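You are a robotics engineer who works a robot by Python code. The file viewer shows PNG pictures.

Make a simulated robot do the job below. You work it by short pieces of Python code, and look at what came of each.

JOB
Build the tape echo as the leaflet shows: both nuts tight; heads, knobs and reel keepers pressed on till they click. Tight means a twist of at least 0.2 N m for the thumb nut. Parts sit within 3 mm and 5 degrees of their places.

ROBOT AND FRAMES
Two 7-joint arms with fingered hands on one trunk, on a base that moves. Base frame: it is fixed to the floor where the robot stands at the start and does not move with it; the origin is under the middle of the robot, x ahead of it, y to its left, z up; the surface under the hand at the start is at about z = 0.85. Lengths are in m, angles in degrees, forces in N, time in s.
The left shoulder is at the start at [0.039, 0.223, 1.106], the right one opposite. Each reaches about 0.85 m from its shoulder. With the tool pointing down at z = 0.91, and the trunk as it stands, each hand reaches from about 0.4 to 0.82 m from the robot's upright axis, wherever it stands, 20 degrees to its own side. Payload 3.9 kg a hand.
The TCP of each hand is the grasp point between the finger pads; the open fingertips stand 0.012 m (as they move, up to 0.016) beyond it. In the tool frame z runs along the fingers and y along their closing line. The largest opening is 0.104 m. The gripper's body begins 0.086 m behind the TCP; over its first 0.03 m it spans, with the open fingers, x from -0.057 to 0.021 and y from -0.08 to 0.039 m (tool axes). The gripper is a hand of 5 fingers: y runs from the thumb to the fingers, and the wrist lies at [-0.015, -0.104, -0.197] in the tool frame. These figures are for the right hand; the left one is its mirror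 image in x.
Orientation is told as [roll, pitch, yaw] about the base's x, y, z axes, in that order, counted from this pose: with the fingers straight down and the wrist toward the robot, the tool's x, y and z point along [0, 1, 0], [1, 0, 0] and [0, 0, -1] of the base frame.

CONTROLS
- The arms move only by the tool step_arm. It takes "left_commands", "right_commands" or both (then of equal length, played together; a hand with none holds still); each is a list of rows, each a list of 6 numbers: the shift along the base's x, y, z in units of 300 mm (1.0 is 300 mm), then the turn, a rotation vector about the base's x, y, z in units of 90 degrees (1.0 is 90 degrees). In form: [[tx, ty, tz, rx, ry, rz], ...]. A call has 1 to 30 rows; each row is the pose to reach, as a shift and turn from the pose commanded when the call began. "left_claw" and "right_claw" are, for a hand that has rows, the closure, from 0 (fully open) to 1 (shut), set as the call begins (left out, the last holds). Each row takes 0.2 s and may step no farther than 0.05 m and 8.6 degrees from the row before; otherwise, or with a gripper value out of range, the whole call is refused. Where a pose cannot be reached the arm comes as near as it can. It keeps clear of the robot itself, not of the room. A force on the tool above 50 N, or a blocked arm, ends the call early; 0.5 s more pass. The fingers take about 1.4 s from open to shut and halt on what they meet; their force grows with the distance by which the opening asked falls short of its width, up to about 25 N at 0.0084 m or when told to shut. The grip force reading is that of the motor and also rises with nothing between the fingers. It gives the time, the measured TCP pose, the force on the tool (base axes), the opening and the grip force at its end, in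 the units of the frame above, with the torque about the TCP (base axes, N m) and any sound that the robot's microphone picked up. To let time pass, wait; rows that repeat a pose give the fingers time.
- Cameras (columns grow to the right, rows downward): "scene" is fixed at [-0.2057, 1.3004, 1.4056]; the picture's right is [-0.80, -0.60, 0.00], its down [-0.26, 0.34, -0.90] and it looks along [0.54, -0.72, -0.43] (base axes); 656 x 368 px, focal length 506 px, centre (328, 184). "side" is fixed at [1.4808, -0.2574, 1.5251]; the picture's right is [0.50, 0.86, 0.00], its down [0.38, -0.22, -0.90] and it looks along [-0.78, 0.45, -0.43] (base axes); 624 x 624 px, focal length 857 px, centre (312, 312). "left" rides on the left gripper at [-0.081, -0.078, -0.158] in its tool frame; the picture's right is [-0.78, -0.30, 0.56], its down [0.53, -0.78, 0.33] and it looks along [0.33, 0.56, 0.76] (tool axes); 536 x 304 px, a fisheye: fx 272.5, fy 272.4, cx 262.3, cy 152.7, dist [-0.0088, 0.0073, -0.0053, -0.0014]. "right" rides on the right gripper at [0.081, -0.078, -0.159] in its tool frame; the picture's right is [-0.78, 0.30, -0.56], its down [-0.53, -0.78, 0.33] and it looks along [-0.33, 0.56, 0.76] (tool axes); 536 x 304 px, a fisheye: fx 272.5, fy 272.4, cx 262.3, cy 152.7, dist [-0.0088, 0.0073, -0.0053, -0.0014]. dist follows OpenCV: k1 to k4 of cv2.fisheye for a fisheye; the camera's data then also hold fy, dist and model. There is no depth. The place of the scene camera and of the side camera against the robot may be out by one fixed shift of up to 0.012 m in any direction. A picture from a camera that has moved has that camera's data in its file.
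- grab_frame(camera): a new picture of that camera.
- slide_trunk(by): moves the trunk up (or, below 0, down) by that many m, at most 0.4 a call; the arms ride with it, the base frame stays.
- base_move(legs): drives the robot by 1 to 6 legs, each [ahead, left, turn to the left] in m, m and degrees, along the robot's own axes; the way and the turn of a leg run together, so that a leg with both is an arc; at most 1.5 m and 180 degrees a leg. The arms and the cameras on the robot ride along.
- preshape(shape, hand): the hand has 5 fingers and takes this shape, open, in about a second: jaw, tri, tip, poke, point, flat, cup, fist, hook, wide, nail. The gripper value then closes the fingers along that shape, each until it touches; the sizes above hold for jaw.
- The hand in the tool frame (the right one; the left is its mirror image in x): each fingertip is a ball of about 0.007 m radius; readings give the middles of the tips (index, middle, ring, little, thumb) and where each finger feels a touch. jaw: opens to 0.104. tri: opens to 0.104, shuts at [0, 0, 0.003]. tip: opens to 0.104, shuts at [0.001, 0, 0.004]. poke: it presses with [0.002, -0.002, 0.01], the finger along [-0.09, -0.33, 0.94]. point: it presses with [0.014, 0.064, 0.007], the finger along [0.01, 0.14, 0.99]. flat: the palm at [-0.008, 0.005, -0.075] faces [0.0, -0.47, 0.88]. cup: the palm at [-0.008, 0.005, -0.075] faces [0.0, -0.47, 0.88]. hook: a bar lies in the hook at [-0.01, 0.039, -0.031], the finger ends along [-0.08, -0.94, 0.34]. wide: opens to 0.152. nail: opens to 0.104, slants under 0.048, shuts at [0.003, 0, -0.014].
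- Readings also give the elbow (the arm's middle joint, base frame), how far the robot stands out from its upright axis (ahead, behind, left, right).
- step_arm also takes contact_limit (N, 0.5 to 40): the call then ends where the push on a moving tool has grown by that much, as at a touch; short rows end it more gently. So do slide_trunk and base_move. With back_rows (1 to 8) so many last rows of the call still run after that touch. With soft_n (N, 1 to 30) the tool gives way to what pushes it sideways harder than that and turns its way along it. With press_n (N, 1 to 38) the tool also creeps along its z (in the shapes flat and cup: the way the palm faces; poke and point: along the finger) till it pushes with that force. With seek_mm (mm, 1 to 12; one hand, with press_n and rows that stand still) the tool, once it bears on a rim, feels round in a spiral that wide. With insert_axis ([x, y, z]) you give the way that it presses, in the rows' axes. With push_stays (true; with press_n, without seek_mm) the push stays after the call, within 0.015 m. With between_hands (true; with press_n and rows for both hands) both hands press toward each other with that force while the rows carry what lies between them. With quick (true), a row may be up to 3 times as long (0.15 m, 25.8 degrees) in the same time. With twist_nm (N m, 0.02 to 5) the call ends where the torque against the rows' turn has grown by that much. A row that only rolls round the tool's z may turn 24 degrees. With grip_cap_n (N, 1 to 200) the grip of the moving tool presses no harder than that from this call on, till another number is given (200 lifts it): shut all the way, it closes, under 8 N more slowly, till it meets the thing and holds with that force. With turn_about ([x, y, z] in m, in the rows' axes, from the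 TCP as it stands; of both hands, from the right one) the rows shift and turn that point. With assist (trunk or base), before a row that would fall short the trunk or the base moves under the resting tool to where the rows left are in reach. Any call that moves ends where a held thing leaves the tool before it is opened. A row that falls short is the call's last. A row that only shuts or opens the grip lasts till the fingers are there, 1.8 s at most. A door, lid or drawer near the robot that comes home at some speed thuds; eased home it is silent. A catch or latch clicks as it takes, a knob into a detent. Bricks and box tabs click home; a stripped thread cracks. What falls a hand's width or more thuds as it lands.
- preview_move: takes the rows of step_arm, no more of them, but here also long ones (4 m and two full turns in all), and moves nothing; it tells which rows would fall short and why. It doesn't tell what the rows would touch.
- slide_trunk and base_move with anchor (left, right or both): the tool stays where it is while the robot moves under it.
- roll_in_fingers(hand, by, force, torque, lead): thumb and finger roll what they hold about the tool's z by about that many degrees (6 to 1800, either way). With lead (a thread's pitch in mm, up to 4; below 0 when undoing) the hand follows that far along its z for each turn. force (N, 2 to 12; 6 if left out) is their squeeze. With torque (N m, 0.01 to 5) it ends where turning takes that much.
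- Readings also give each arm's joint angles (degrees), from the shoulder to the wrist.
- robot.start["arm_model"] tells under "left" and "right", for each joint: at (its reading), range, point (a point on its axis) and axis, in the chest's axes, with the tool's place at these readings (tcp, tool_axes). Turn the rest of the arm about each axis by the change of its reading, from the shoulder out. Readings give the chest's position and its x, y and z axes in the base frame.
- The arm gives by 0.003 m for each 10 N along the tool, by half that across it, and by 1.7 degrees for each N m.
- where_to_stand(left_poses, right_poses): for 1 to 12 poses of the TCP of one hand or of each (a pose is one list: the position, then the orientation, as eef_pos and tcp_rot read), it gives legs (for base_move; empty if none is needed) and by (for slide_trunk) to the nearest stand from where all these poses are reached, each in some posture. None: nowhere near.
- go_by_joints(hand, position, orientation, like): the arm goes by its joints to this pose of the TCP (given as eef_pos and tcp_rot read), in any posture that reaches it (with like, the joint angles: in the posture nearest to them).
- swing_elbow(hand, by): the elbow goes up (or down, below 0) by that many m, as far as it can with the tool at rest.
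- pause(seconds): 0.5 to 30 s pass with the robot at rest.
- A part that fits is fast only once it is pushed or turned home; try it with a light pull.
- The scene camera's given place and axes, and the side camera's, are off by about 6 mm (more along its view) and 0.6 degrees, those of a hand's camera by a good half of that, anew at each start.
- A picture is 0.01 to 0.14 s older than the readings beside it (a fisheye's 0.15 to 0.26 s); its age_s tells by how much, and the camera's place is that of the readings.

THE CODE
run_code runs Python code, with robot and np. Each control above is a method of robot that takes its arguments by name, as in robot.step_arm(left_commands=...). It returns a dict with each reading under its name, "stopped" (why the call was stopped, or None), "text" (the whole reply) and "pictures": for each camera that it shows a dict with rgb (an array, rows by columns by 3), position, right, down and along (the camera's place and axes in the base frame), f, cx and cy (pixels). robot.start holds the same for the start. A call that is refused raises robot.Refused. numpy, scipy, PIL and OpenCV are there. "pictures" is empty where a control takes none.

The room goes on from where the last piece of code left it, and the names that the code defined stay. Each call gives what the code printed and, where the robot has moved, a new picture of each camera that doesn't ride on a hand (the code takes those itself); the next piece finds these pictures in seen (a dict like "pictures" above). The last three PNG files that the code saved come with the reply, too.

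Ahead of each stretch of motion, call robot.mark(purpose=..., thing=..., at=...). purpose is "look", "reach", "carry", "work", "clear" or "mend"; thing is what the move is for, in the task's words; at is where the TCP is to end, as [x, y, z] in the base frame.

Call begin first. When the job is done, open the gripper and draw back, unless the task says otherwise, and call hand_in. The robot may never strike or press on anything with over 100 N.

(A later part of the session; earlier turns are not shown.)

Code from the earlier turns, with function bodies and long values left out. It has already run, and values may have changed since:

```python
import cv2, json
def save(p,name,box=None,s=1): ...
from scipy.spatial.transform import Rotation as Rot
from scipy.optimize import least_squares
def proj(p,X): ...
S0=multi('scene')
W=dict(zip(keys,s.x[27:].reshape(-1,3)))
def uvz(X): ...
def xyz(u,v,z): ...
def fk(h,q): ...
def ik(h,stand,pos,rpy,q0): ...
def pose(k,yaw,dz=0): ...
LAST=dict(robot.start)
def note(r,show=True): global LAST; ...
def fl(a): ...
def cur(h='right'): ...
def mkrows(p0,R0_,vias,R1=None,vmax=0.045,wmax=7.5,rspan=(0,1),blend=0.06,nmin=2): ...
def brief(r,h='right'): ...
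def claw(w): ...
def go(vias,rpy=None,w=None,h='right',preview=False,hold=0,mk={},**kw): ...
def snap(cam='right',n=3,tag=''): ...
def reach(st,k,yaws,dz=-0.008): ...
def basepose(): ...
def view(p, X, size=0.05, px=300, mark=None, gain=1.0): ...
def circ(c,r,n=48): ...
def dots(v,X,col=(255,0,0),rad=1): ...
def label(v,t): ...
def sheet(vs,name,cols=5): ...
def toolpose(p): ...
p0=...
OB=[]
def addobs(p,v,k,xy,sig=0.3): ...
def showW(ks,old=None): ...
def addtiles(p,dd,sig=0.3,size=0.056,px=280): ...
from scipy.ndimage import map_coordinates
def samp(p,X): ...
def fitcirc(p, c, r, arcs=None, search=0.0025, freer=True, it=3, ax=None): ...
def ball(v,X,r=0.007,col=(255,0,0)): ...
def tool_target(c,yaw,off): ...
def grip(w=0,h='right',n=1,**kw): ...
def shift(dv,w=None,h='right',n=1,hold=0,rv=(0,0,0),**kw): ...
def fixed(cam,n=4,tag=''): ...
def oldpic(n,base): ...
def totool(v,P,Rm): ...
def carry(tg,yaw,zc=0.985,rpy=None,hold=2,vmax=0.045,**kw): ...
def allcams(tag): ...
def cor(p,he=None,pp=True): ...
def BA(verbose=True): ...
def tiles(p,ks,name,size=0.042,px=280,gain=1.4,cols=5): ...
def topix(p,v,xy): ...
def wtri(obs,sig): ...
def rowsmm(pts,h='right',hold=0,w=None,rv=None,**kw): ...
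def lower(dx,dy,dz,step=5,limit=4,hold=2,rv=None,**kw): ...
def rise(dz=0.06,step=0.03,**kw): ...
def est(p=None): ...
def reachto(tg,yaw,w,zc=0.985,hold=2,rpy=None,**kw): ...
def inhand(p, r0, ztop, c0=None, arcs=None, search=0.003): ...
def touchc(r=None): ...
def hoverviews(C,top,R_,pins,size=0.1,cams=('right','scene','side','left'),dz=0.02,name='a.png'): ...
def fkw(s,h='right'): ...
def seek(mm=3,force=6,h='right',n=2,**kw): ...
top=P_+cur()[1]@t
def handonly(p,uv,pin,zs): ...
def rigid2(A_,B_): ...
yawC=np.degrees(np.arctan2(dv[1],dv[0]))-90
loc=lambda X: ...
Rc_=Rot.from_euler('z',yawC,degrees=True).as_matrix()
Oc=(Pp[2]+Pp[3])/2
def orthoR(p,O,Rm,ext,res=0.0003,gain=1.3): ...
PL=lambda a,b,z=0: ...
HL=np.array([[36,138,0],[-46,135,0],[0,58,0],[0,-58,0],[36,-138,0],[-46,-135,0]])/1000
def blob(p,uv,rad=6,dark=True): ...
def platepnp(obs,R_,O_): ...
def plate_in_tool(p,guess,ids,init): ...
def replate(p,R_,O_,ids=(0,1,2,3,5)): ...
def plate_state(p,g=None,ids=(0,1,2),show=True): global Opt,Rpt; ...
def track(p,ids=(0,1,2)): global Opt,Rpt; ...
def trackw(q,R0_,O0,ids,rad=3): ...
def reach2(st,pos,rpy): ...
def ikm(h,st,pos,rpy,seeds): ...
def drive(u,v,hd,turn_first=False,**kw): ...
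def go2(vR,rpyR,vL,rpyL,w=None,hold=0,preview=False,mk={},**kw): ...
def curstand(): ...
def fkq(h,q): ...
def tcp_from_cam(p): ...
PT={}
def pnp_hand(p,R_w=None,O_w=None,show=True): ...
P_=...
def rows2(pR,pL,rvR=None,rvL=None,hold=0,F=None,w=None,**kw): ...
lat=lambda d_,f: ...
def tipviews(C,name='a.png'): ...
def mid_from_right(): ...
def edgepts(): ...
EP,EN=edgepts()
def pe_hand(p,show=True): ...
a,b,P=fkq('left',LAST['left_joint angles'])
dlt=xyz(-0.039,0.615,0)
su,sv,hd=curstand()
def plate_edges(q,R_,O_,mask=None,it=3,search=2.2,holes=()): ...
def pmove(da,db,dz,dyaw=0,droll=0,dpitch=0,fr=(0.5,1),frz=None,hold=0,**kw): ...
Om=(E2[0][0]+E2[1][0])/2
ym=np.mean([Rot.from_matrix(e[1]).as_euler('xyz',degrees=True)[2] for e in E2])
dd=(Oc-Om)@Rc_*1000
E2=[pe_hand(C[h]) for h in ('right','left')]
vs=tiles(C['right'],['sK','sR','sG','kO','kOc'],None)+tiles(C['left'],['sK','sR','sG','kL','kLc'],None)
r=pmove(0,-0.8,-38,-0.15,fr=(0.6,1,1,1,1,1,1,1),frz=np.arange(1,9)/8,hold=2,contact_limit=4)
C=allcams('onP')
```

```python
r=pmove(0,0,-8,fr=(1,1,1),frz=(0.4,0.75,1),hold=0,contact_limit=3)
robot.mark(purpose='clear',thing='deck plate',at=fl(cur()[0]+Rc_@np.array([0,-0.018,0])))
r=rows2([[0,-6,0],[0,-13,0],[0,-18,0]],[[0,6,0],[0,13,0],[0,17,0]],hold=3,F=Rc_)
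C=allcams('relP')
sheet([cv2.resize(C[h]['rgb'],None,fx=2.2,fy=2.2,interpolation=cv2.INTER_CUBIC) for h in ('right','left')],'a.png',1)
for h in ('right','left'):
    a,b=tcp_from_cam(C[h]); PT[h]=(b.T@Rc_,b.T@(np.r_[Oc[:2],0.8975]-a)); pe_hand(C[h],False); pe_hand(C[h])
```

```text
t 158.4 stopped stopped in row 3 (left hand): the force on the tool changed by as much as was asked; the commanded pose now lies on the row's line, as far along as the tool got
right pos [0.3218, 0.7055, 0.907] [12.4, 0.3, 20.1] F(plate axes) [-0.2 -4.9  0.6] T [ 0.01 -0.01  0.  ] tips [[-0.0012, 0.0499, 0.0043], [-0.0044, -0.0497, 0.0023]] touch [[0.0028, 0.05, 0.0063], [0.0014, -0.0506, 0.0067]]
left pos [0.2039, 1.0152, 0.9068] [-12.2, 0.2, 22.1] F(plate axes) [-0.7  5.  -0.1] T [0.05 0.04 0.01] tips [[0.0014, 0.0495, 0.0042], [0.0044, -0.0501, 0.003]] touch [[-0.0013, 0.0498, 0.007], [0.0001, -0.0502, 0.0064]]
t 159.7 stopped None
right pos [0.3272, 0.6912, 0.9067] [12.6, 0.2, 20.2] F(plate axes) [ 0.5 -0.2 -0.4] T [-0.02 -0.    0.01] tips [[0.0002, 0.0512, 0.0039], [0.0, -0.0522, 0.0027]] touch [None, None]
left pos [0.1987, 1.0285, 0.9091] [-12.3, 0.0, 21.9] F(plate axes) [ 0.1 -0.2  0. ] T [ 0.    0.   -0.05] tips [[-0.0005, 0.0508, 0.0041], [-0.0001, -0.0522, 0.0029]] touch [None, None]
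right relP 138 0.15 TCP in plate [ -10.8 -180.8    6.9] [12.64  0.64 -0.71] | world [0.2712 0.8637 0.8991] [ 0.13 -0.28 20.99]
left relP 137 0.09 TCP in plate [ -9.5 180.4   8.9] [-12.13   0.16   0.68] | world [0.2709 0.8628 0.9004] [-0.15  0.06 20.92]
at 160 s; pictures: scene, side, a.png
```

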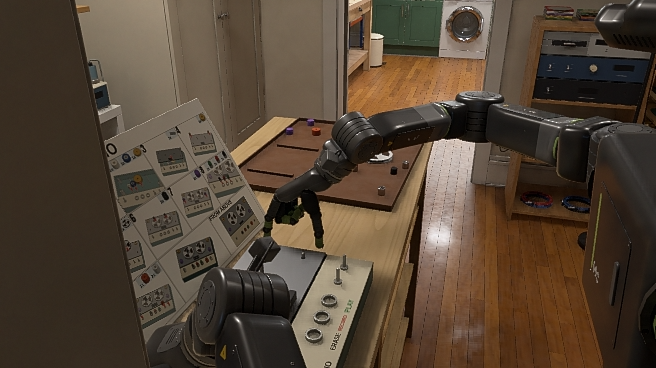

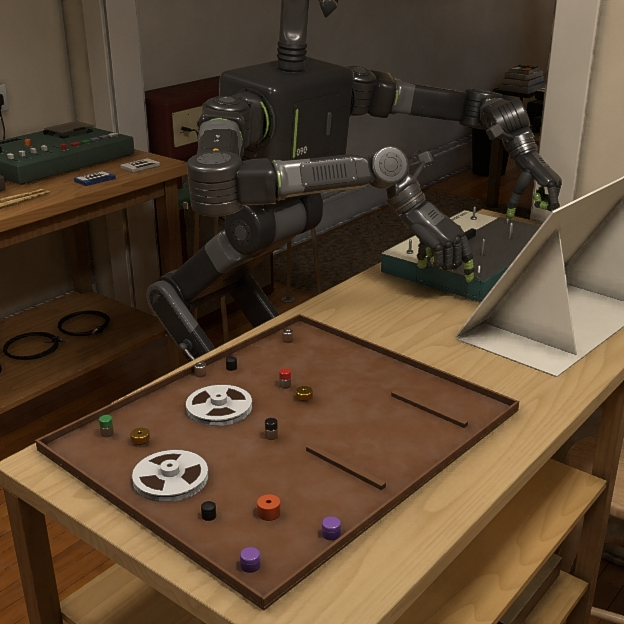

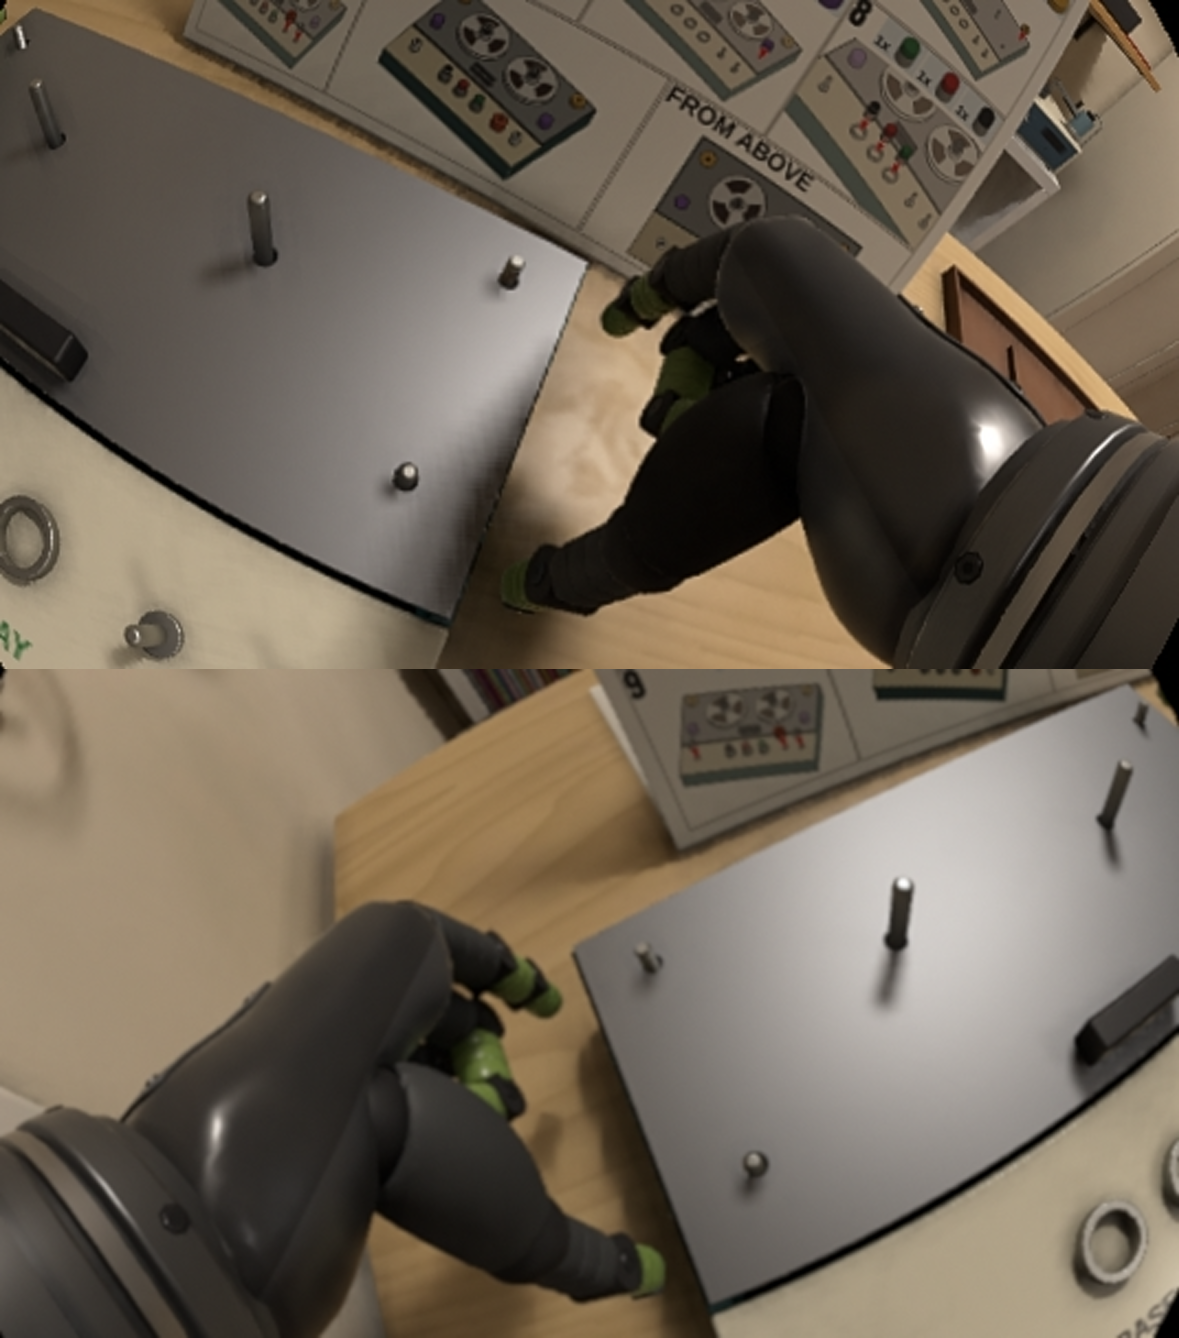

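```python
su,sv,hd=curstand(); Rb=Rot.from_euler('z',hd,degrees=True).as_matrix(); park=xyz(su,sv,0)+Rb@np.array([0.29,0.39,1.12])
pL=cur('left')[0]; pR=cur('right')[0]
vL=[pL+[0,0,0.08],xyz(0.33,0.93,1.07),park]; endR=xyz(0.50,0.45,1.0); vR=[pR+[0,0,0.07],endR]
t=go2(vR,[0,0,5],vL,[0,0,hd-15],preview=True,mk=dict(rspan=(0.2,1)))
assert 'fall short' not in t
robot.mark(purpose='clear',thing='deck plate',at=fl(endR))
r=go2(vR,[0,0,5],vL,[0,0,hd-15],mk=dict(rspan=(0.2,1))); print(r['left_joint angles'],r['right_joint angles'])
robot.mark(purpose='reach',thing='thumb nut',at=fl(W['nutA']))
r=drive(0.013,0.56,35.5)
r=note(robot.pause(seconds=0.5))
S=fixed('scene'); Lq=snap('left',3,'park')
vs=tiles(S,['tL','tR','gR','spL','spR','kO','kR','sK','sG','gL'],None); sheet(vs,'a.png',5); save(Lq,'b.png',s=2)
```

```text
14 every row is in reach
left fingertips at the last pose, as now bent (base frame): [[-0.079, 1.141, 1.113], [-0.135, 1.144, 1.164], [-0.139, 1.16, 1.173], [-0.141, 1.171, 1.18], [-0.181, 1.13, 1.114]]
right fingertips at the last pose, as now bent (base frame): [[0.367, 0.598, 0.996], [0.313, 0.584, 1.047], [0.312, 0.568, 1.056], [0.312, 0.556, 1.062], [0.265, 0.589, 0.996]]
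t 163.8 stopped: None | pos [0.3155, 0.5935, 0.9992] rot [0.3, -0.1, 5.1] F [0.2, 0.2, 0.9] T [0.0, -0.01, -0.04] w 0.088 g 0.0
   extra {"left joints allow a turn about the tool's z of": [80.0, -40.0], "right joints allow a turn about the tool's z of": [300.0, -40.0]}
t 163.8 stopped: None | pos [-0.1292, 1.1355, 1.1177] rot [0.1, 0.1, 5.9] F [0.9, 0.0, -0.6] T [0.01, 0.0, 0.03] w 0.0882 g 0.1
   extra {"left joints allow a turn about the tool's z of": [80.0, -40.0], "right joints allow a turn about the tool's z of": [300.0, -40.0]}
[100.6, 99.7, -46.6, 123.6, 109.2, -93.8, 15.4] [101.5, 58.2, -80.6, 112.4, -116.3, 88.4, -112.2]
t 166.2 stopped: None | pos [0.398, 0.6023, 0.9992] rot [0.1, -0.1, 19.6] F [-0.9, 0.2, 0.4] T [-0.04, 0.03, 0.01] w 0.088 g 0.0
   stand [0.011 0.554] 35.3
at 167 s; pictures: scene, side, a.png, b.png
```

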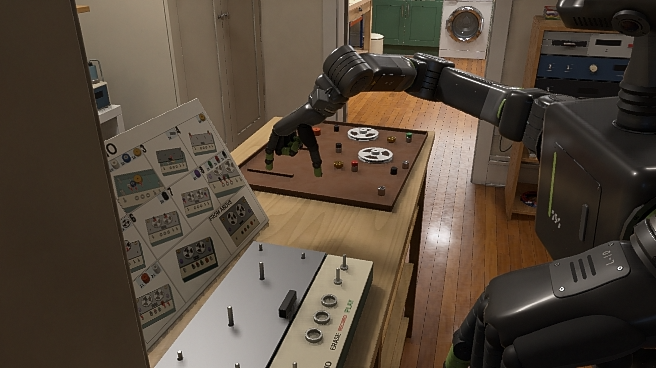

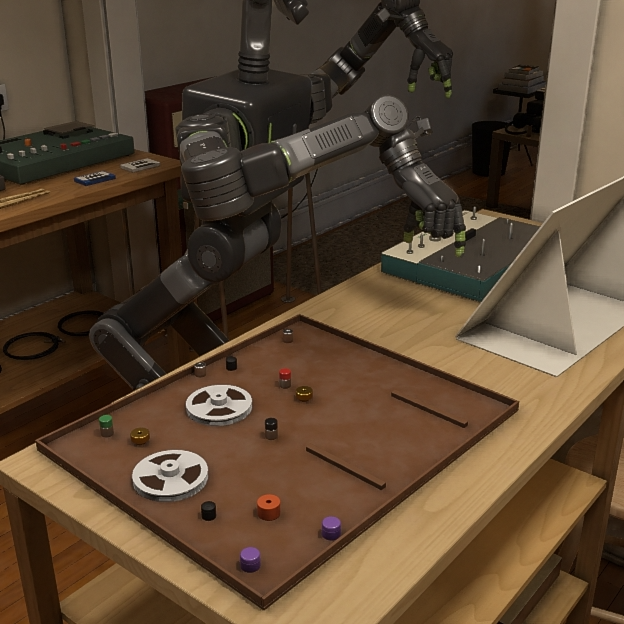

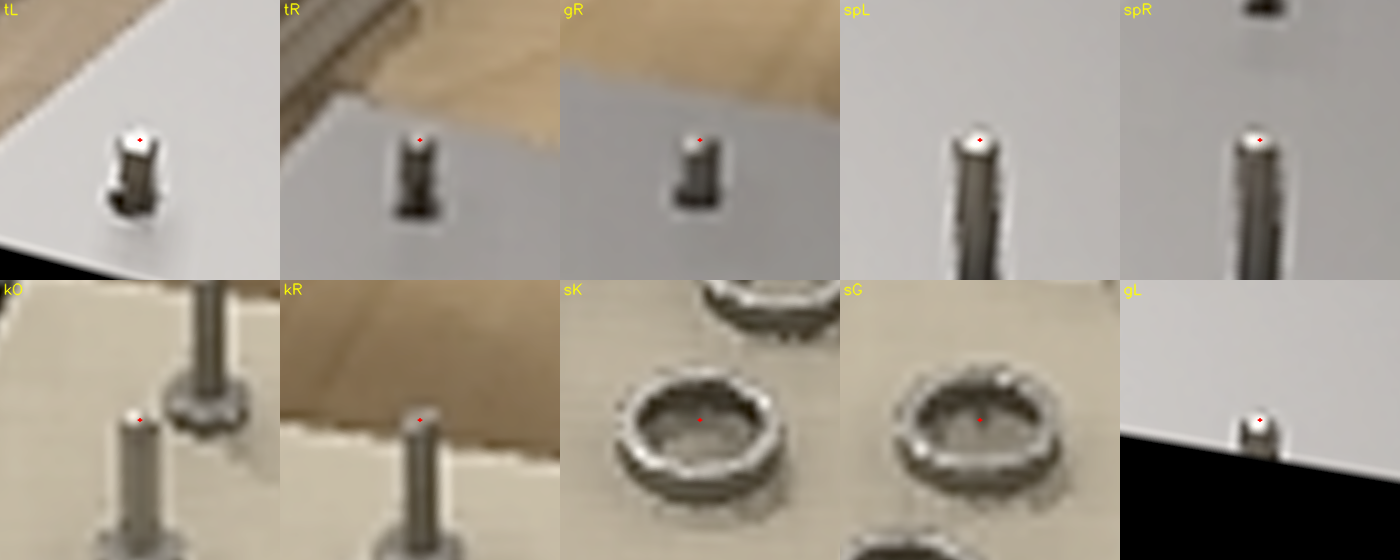

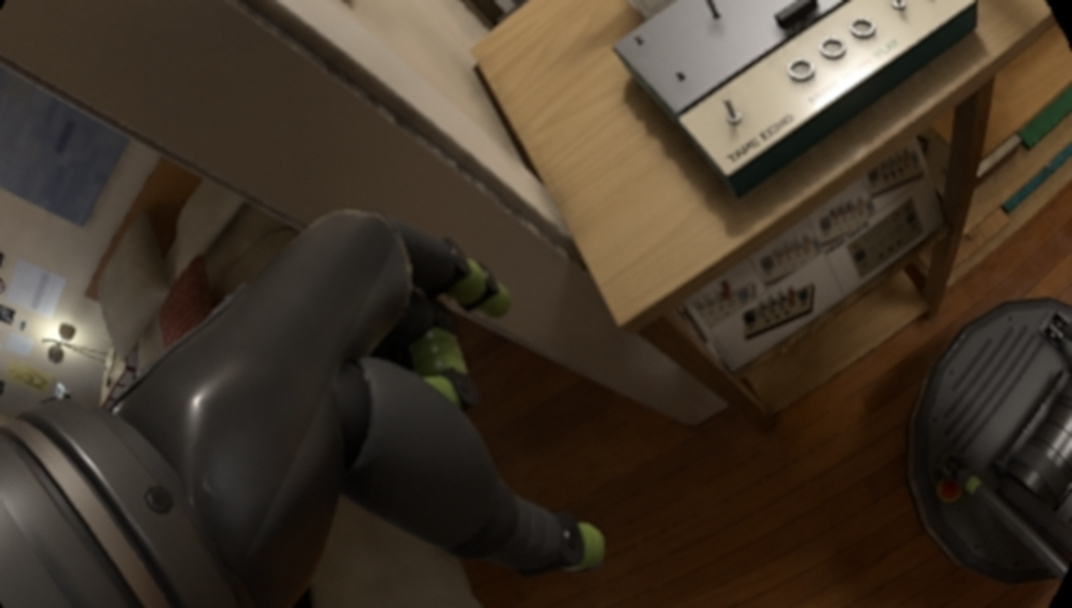

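```python
OB[:]=[o for o in OB if not (o[0] is S0 and o[1] in ('tL','tR','gR','spL','spR','kO','kR','sK','sG','gL'))]
addtiles(S,dict(tL=(137,141),tR=(137,141),gR=(142,141),spL=(137,142),spR=(139,142),kO=(139,141),kR=(141,139),sK=(140,142),sG=(139,140),gL=(139,142)),0.2,0.042)
CP_=C; vs=tiles(C['right'],['tR','gR','spR','spL','kO','kOc','sG','tL'],None)+tiles(C['left'],['tL','gL','spL','spR','tR','sK','sR'],None); sheet(vs,'b.png',5)
tg=tool_target(np.r_[W['nutA'][:2],0.8672],-25,[0,0,0])
robot.mark(purpose='reach',thing='thumb nut',at=fl(tg))
r=reachto(tg,-25,0.042,zc=0.97,hold=3)
p=snap('right',3,'atnutA'); print(np.round((est(p)-tg)*1000,1),r['right_fingertips'])
t,v=inhand(p,0.0125,W['nutA'][2],W['nutA']); save(v,'a.png')
```

```text
t 170.0 stopped: None | pos [0.5202, 0.2762, 0.8672] rot [0.1, -0.3, -25.1] F [0.5, -0.2, 1.4] T [-0.02, -0.08, -0.01] w 0.0435 g 0.0
   extra {'left_mean force': [-0.28, -0.06, -0.17], 'right_mean force': [-0.02, 0.19, 1.85], 'right_touch': [[0.0034, 0.0307, 0.0128], None, None, None, None], "right joints allow a turn about the tool's z of": [120.0, -40.0]}
[-0.4 -1.  -0.6] [[-0.0006, 0.0288, 0.0038], [-0.0089, -0.004, -0.0471], [-0.0249, -0.0072, -0.0552], [-0.0357, -0.0074, -0.0612], [-0.0005, -0.029, 0.0023]]
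top centre [0.5195 0.2776 0.8684] r 12.77 e 0.06 in tool [ 0.9  0.1 -2.4]
at 170 s; pictures: scene, side, b.png, a.png
```

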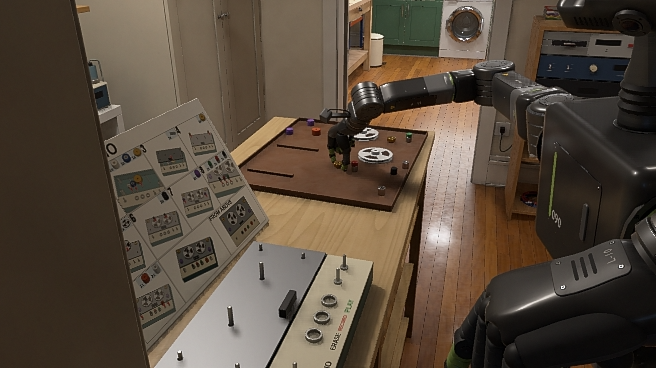

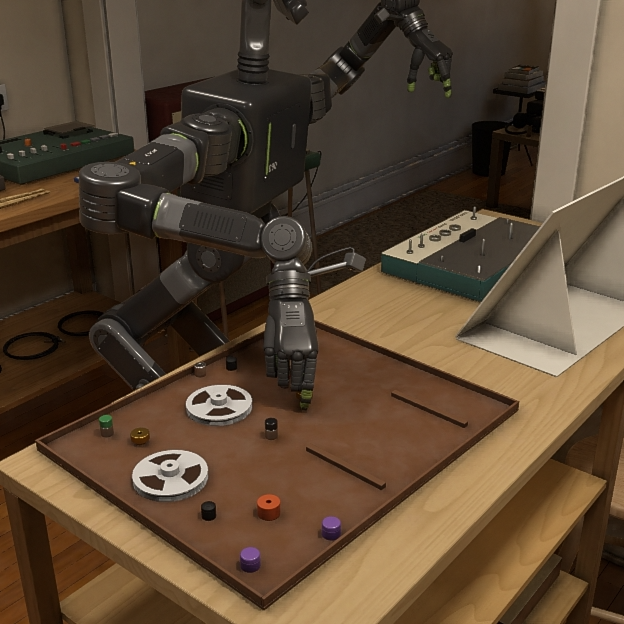

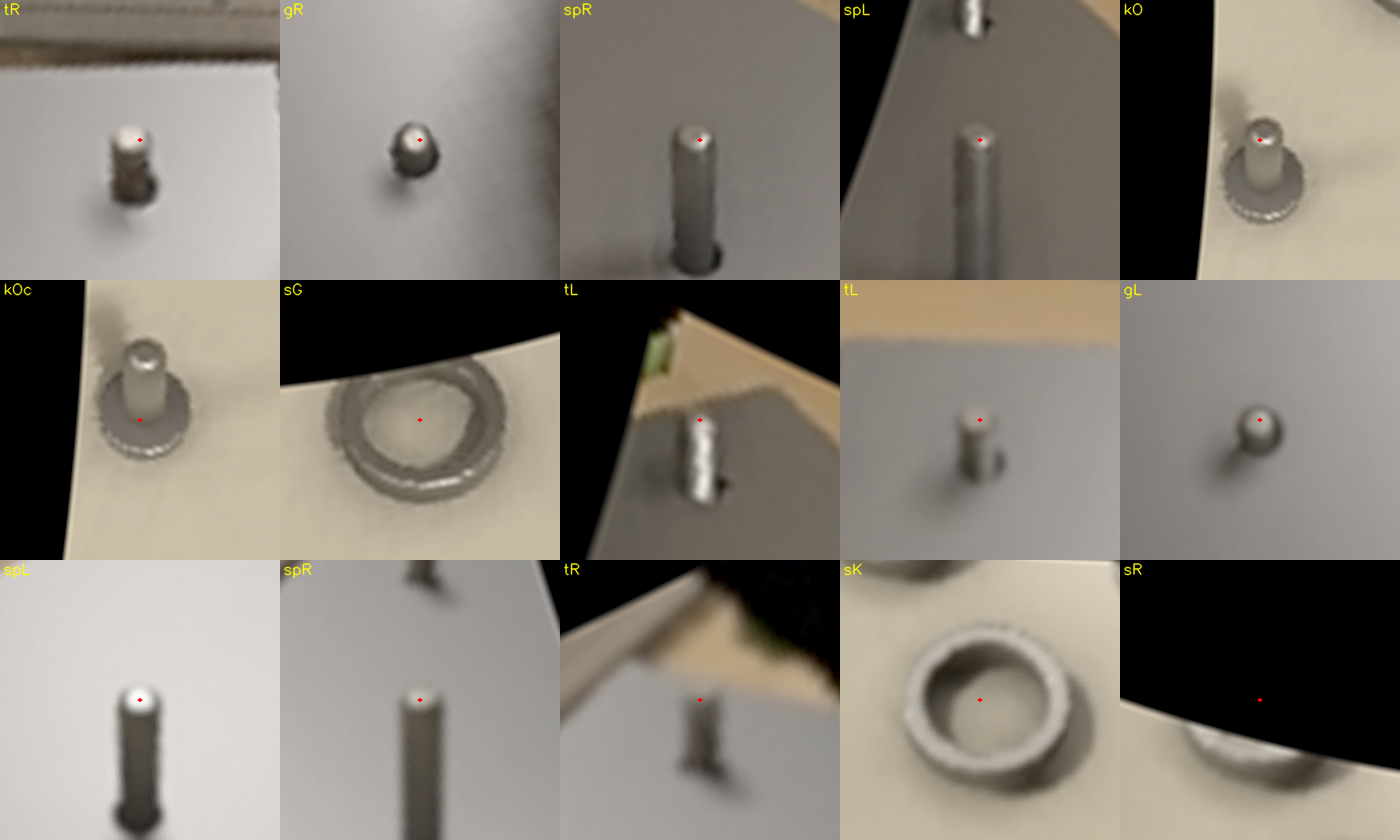

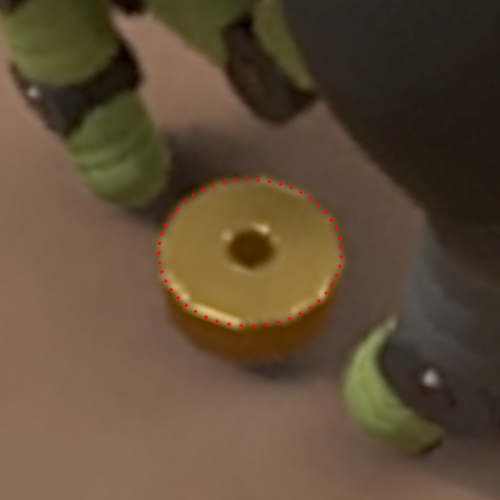

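```python
addtiles(CP_['right'],dict(tR=(131,139),gR=(133,138),spR=(133,138),spL=(136,138),kO=(144,133),kOc=(144,131),sG=(142,136),tL=(140,141)),0.3,0.042)
addtiles(CP_['left'],dict(tL=(137,141),gL=(140,140),spL=(139,139),spR=(141,139),tR=(141,141),sK=(147,142)),0.3,0.042)
old=BA(); showW(['tL','tR','gL','gR','spL','spR','sK','sR','sG','kL','kO','kR'],old)
Rt=cur()[1]
r=shift(Rt@np.array([0.0011,0,-0.0012]),w=0,hold=4,grip_cap_n=12); print(r['right_fingertips'])
p=snap('right',3,'gripnutA'); t,v=inhand(p,0.0127,W['nutA'][2],W['nutA']); save(v,'b.png')
assert r['right_gripper_force']>7 and 0.018<r['right_grip_width']<0.03
tg=tool_target(np.r_[W['tR'][:2],0.9395],40,[t[0],t[1],0])
robot.mark(purpose='carry',thing='thumb nut',at=fl(np.r_[W['tR'][:2],0.924]))
p0=cur()[0]
r=go([np.r_[p0[:2],0.985],xyz(0.55,0.38,0.99),np.r_[tg[:2],0.99],tg],[0,0,40],hold=5,mk=dict(rspan=(0.1,0.85)))
print(r['right_joint angles'],r['right_fingertips'])
def cams3(tag): return dict(right=snap('right',3,tag),scene=fixed('scene',4,tag),side=fixed('side',4,tag))
C=cams3('hovN1'); P_=est(C['right']); print(np.round((P_-tg)*1000,1)); top=P_+cur()[1]@t
VV=hoverviews(C,top,0.0127,['tR','gR','spR'],0.07,cams=('right','scene','side'),dz=0.018)
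```

```text
cams mm [[-2.5, -3.7, 4.9], [-5.6, -7.0, 0.6], [-2.7, 2.9, -1.8], [0.3, -0.5, -0.8]] deg [[-0.05, 0.02, 0.29], [0.23, 0.12, 0.04], [-0.14, -0.23, 0.08], [0.11, 0.38, -0.0]]
[('s', 0.23, [0.0, 0.0, 0.0]), ('s', 0.23, [-0.0, -0.0, -0.0]), ('rstart', 0.25, [-0.5, -0.2, 0.3]), ('lstart', 0.29, [0.3, 0.6, -0.0]), ('rstand', 0.1, [-0.1, -0.3, -0.3]), ('lstand', 0.2, [0.8, -0.9, 0.1]), ('roverwhite', 0.08, [-0.9, -0.6, -1.0]), ('rhovW', 0.15, [0.9, 1.3, -0.5]), ('lhovW', 0.07, [-0.4, -0.0, -0.2]), ('ratwhite', 0.04, [0.1, 0.1, 0.3]), ('rhovB', 0.14, [-0.4, 0.6, -1.0]), ('lhovB', 0.15, [0.1, -0.3, 0.2]), ('rhovF', 0.25, [-0.3, -0.2, 0.4]), ('lhovF', 0.16, [0.1, -0.3, 0.2]), ('s', 0.1, [-0.0, 0.0, -0.0]), ('rrelP', 0.12, [0.1, -0.7, 0.3]), ('lrelP', 0.24, [0.1, 0.0, 0.0])]
tL [0.2553 1.005  0.9123] uv [0.5836 0.8571] [-0.1  0.4  0.2]
tR [0.3542 0.7475 0.9123] uv [0.5885 0.5813] [-0.2  0.6  0.3]
gL [0.1797 0.9724 0.9107] uv [0.5015 0.8523] [-0.3  0.2  0.5]
gR [0.2762 0.7208 0.9107] uv [0.5061 0.5829] [-0.3  0.4  0.5]
spL [0.2501 0.9171 0.9328] uv [0.5487 0.7763] [-0.3  0.4  0.4]
spR [0.2915 0.8091 0.9327] uv [0.5506 0.6606] [-0.5  0.5  0.4]
sK [0.1406 0.8612 0.9015] uv [0.4267 0.7612] [-0.7  0.6  0.5]
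sR [0.1549 0.8241 0.9015] uv [0.4274 0.7214] [-0.4  0.4  0.5]
sG [0.1692 0.7868 0.9015] uv [0.4281 0.6815] [-0.3  0.4  0.5]
kL [0.1123 0.9359 0.9236] uv [0.4256 0.841 ] [-0.3  0.3  0.6]
kO [0.1881 0.7374 0.9235] uv [0.429  0.6286] [-0.7  0.7  0.6]
kR [0.2034 0.6979 0.9236] uv [0.4298 0.5862] [-0.5  0.4  0.7]
t 172.3 stopped: None | pos [0.5206, 0.2787, 0.8674] rot [0.1, -0.3, -25.1] F [0.7, 0.3, 1.2] T [-0.04, -0.05, 0.0] w 0.0179 g 12.0
   extra {'left_mean force': [-0.14, -0.1, -0.01], 'right_mean force': [0.09, -0.05, 1.21], 'right_touch': [[0.0004, 0.0115, 0.0048], None, None, None, [0.0, -0.0125, 0.0032]], "right joints allow a turn about the tool's z of": [120.0, -40.0]}
[[0.0006, 0.0157, 0.0039], [-0.0085, -0.0036, -0.0555], [-0.0255, -0.0064, -0.0634], [-0.0365, -0.0074, -0.0693], [0.0, -0.0179, 0.003]]
top centre [0.5202 0.2773 0.8686] r 12.73 e 0.06 in tool [-1.2  0.2 -1.4]
Traceback (most recent call last):
  File "code75", line 8, in <module>
    assert r['right_gripper_force']>7 and 0.018<r['right_grip_width']<0.03
           ^^^^^^^^^^^^^^^^^^^^^^^^^^^^^^^^^^^^^^^^^^^^^^^^^^^^^^^^^^^^^^^
AssertionError
at 172 s; pictures: scene, side, b.png
```

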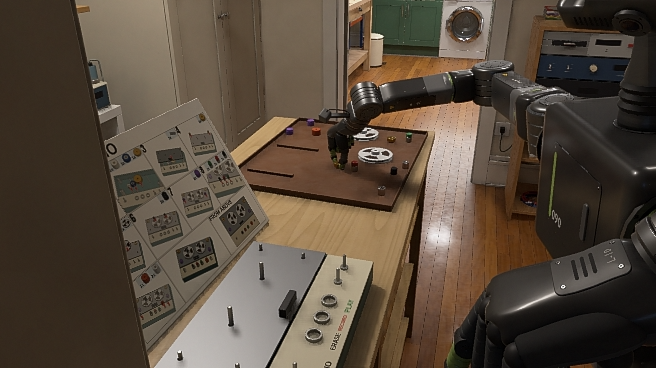

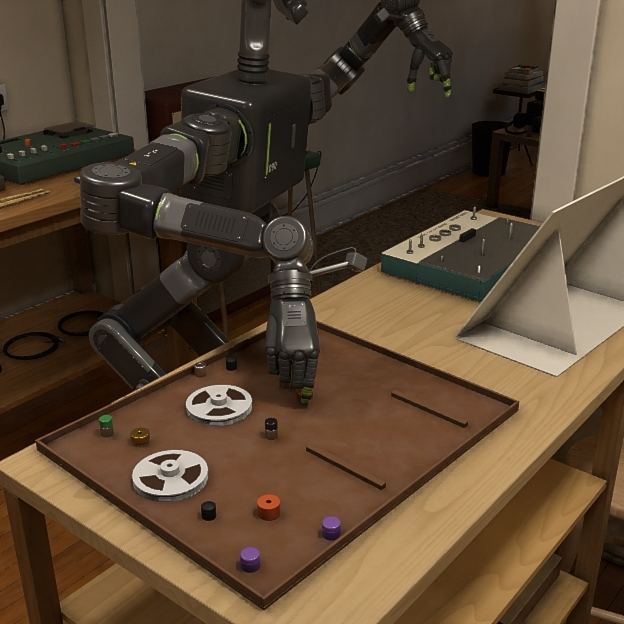

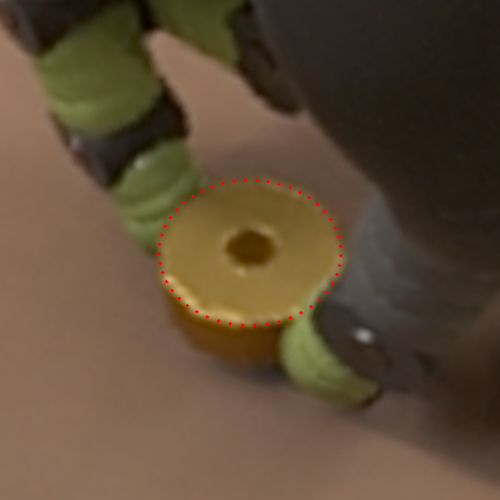

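```python
tg=tool_target(np.r_[W['tR'][:2],0.9405],40,[t[0],t[1],0])
robot.mark(purpose='carry',thing='thumb nut',at=fl(np.r_[W['tR'][:2],0.924]))
p0=cur()[0]
r=go([np.r_[p0[:2],0.985],xyz(0.56,0.38,0.99),np.r_[tg[:2],0.99],tg],[0,0,40],hold=5,mk=dict(rspan=(0.1,0.85)))
print(r['right_joint angles'],r['right_fingertips'])
def cams3(tag): return dict(right=snap('right',3,tag),scene=fixed('scene',4,tag),side=fixed('side',4,tag))
C=cams3('hovN1'); P_=est(C['right']); print(np.round((P_-tg)*1000,1)); top=P_+cur()[1]@t
VV=hoverviews(C,top,0.0127,['tR','gR','spR'],0.07,cams=('right','scene','side'),dz=0.018)
```

```text
t 178.1 stopped: None | pos [0.3532, 0.7484, 0.9429] rot [-0.1, 0.2, 40.0] F [0.5, -0.1, -1.2] T [0.0, -0.01, 0.03] w 0.0179 g 12.5
   extra {'left_mean force': [0.21, -0.09, -0.13], 'right_mean force': [0.13, 0.03, -0.47], 'right_touch': [[0.0001, 0.0109, 0.0035], None, None, None, [0.0002, -0.0122, 0.0024]], "right joints allow a turn about the tool's z of": [140.0, -30.0]}
[95.7, 38.5, -83.8, 101.6, -120.5, 76.9, -119.6] [[0.0006, 0.0157, 0.0039], [-0.0081, -0.0016, -0.0579], [-0.0247, -0.0041, -0.0656], [-0.0371, -0.0052, -0.0709], [0.002, -0.0183, 0.0034]]
[ 0.1 -0.3  1.6]
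at 178 s; pictures: scene, side, a.png
```

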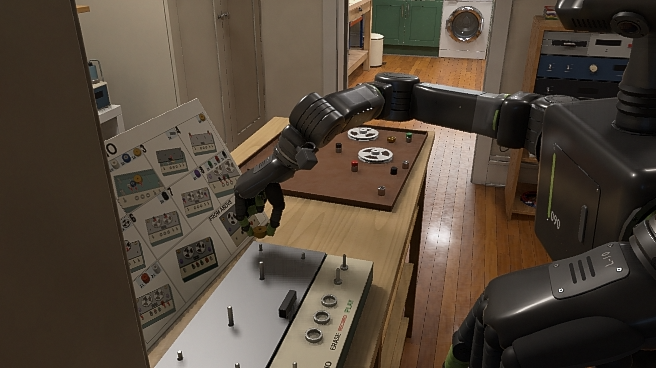

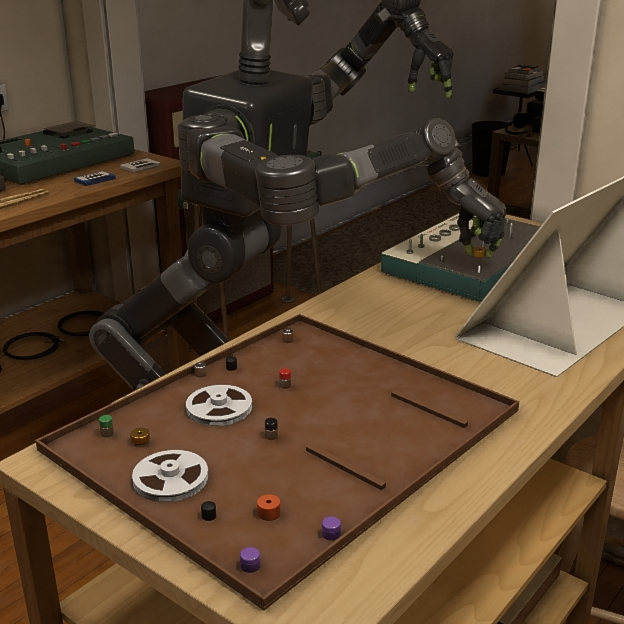

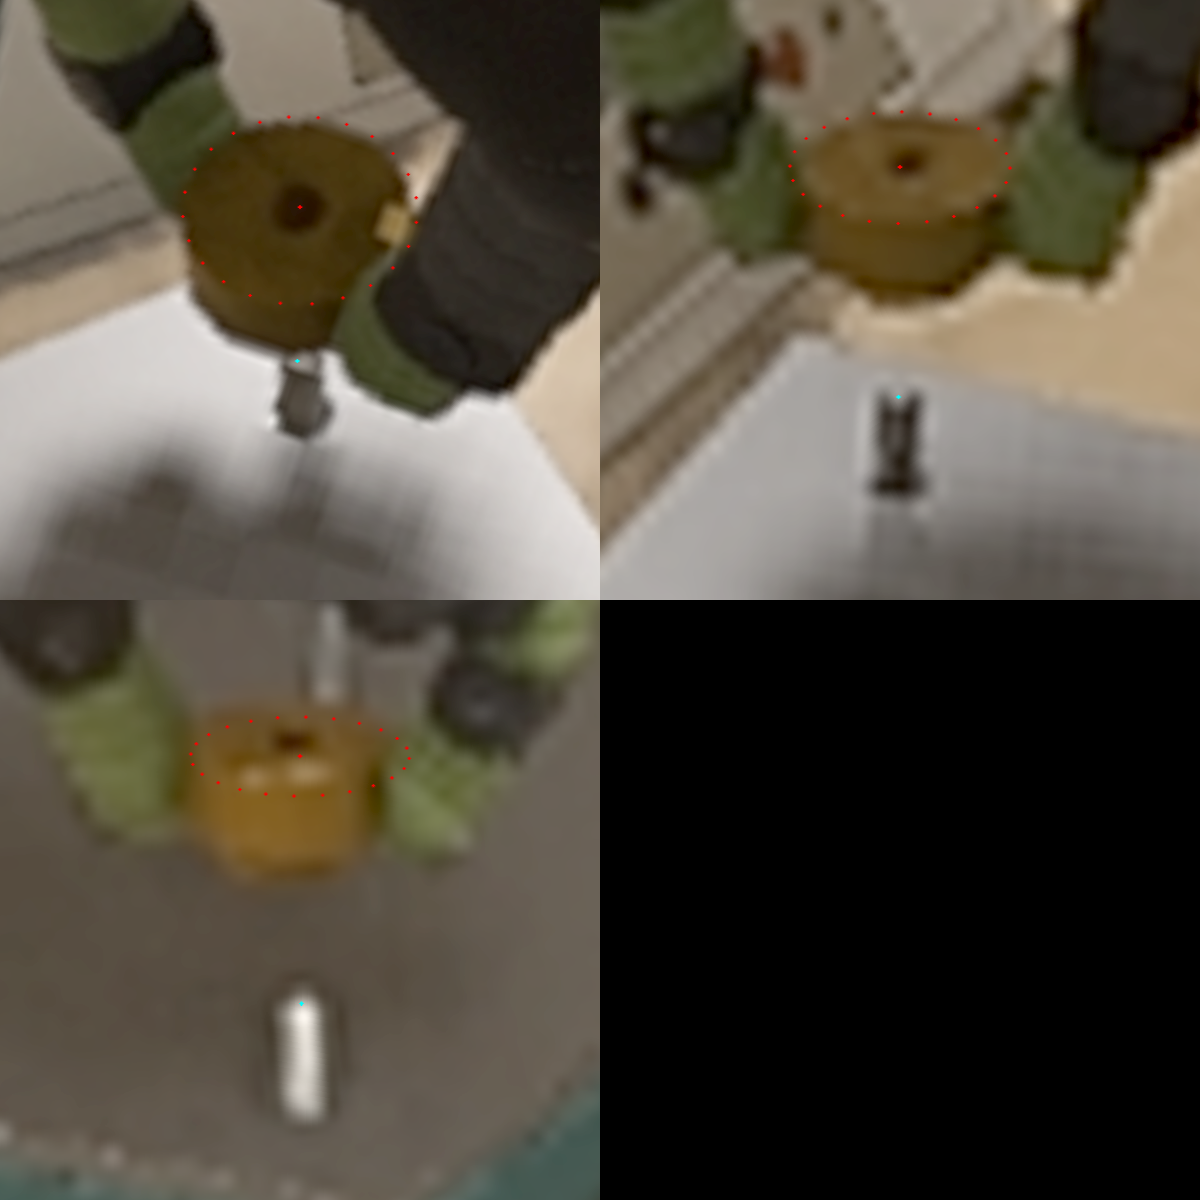

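```python
def reloff(VV,pin,obs,sig=dict(right=0.25,scene=0.4,side=0.6,left=0.8),size=0.07):
    ob=[];sg=[]
    for k,(pt,pn) in obs.items():
        v=VV[k]; sh=np.zeros(2) if pn is None else proj(v,pin)-np.array(pn,float)
        ob.append((v,np.array(pt,float)+sh)); sg.append(sig[k]/1000*600/size)
    X,e,sd=wtri(ob,sg); off=(pin-X)*1000; print('part top',np.round(X,4),'res px',e,'sd',sd,'offset',np.round(off,2)); return off
off=reloff(VV,W['tR'],dict(right=((298,208),(301,361)),scene=((305,163),(299,397)),side=((292,141),(302,403))))
gap=-off[2]-14.5
r=lower(off[0],off[1],gap+6,step=4,limit=3,hold=0)
C=cams3('onN1'); top=est(C['right'])+cur()[1]@t
VV=hoverviews(C,top,0.0127,['tR'],0.07,cams=('right','scene','side'),dz=0.01)
```

```text
part top [0.353  0.7478 0.9449] res px [[0.83, 0.91], [-0.78, -1.0], [5.15, -1.6]] sd [0.34 0.22 0.38] offset [  1.19  -0.31 -32.66]
t 180.1 stopped: stopped in row 7 (right hand): the force on the tool changed by as much as was asked; the commanded pose now lies on the row's line, as far along as the tool got | pos [0.3553, 0.7469, 0.9234] rot [-0.2, 0.2, 40.0] F [0.4, 0.6, -0.7] T [0.03, -0.03, 0.02] w 0.018 g 11.8
   extra {'right_touch': [[0.0001, 0.0115, 0.0041], None, None, None, [-0.0001, -0.0115, 0.0031]], "right joints allow a turn about the tool's z of": [140.0, -30.0], 'stopped in row 7 (right hand)': "the force on the tool changed by as much as was asked; the commanded pose now lies on the row's line, as far along as the tool got"}
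   moved [  2.1  -1.5 -19.5]
at 180 s; pictures: scene, side, a.png
```

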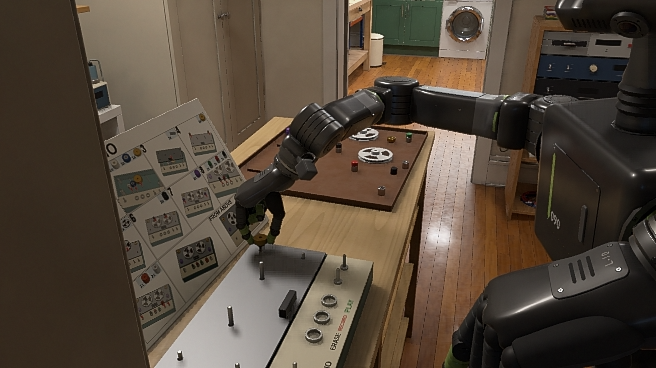

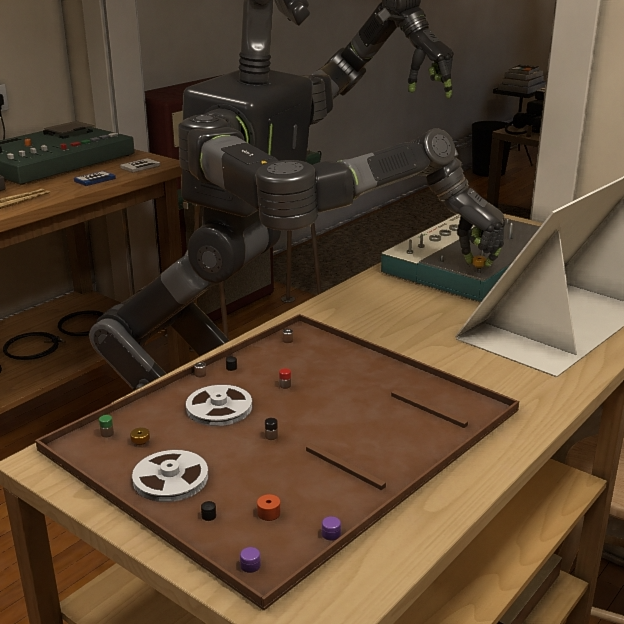

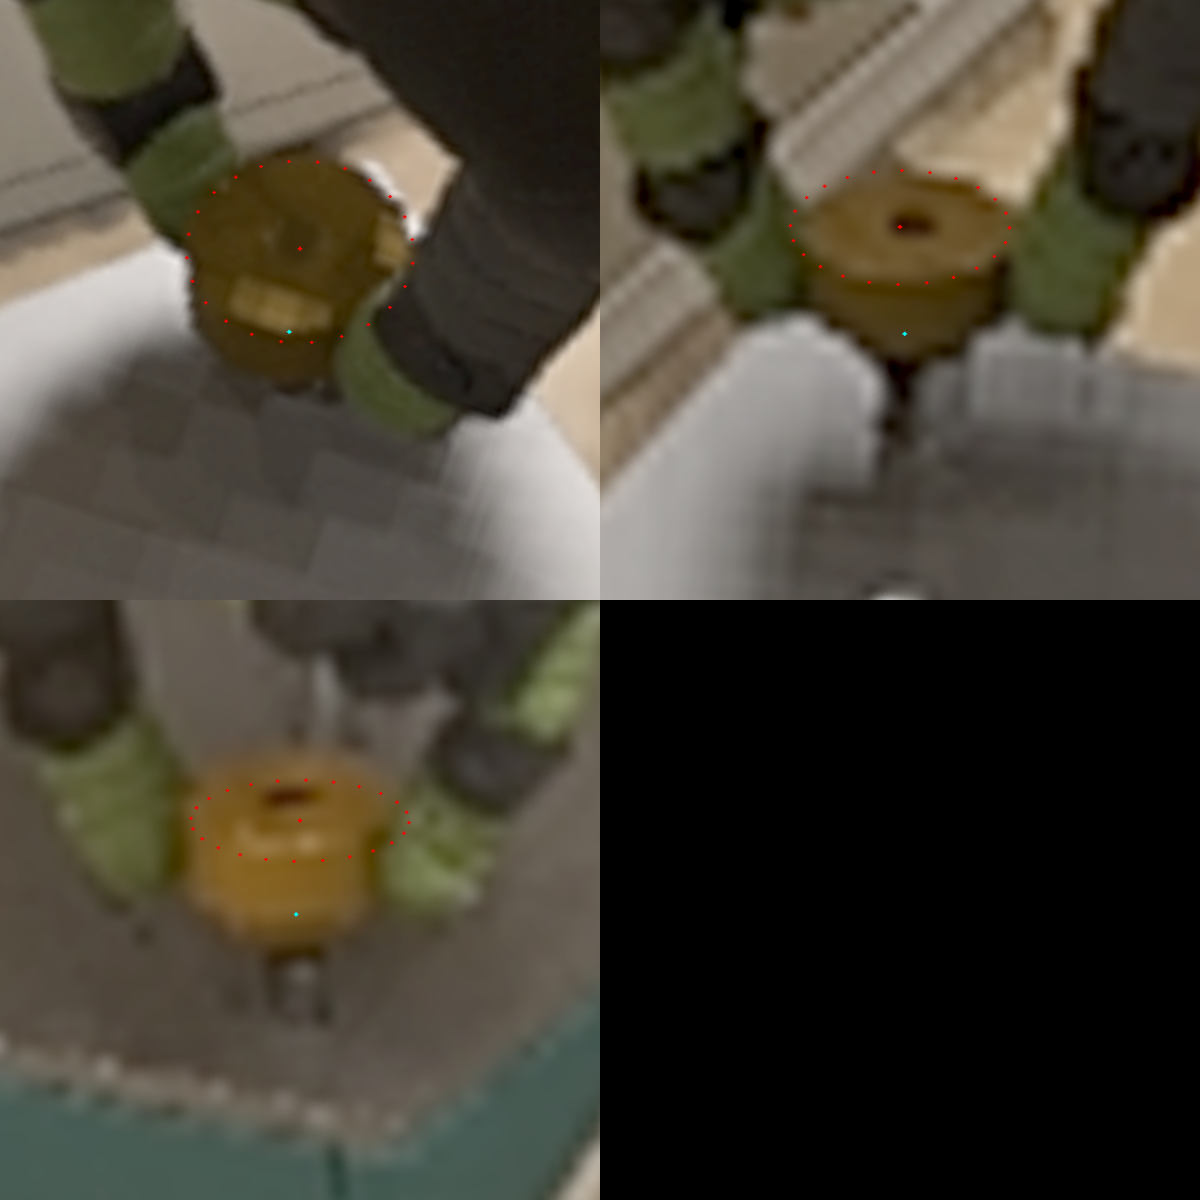

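```python
robot.mark(purpose='work',thing='thumb nut: start it on the right stud',at=fl(cur()[0]-[0,0,0.003]))
r=rowsmm([[0.3,0.3,0]],hold=4,press_n=3,push_stays=True)
C=cams3('prN1'); VV0=hoverviews(C,top,0.0127,['tR'],0.07,cams=('right','scene','side'),dz=0.01,name='b.png')
```

```text
t 181.6 stopped: None | pos [0.356, 0.7479, 0.917] rot [-0.2, 0.2, 40.0] F [1.5, 1.1, -0.6] T [0.01, -0.01, 0.0] w 0.018 g 11.8
   extra {'left_mean force': [-0.15, -0.27, 0.11], 'right_mean force': [0.24, 0.54, -0.2], 'right_still pressing with': 3, 'right_touch': [[0.0004, 0.0115, 0.0048], None, None, None, [-0.0001, -0.0122, 0.0028]], "right joints allow a turn about the tool's z of": [140.0, -30.0]}
   moved [ 0.7  1.  -6.4]
at 182 s; pictures: scene, side, b.png
```

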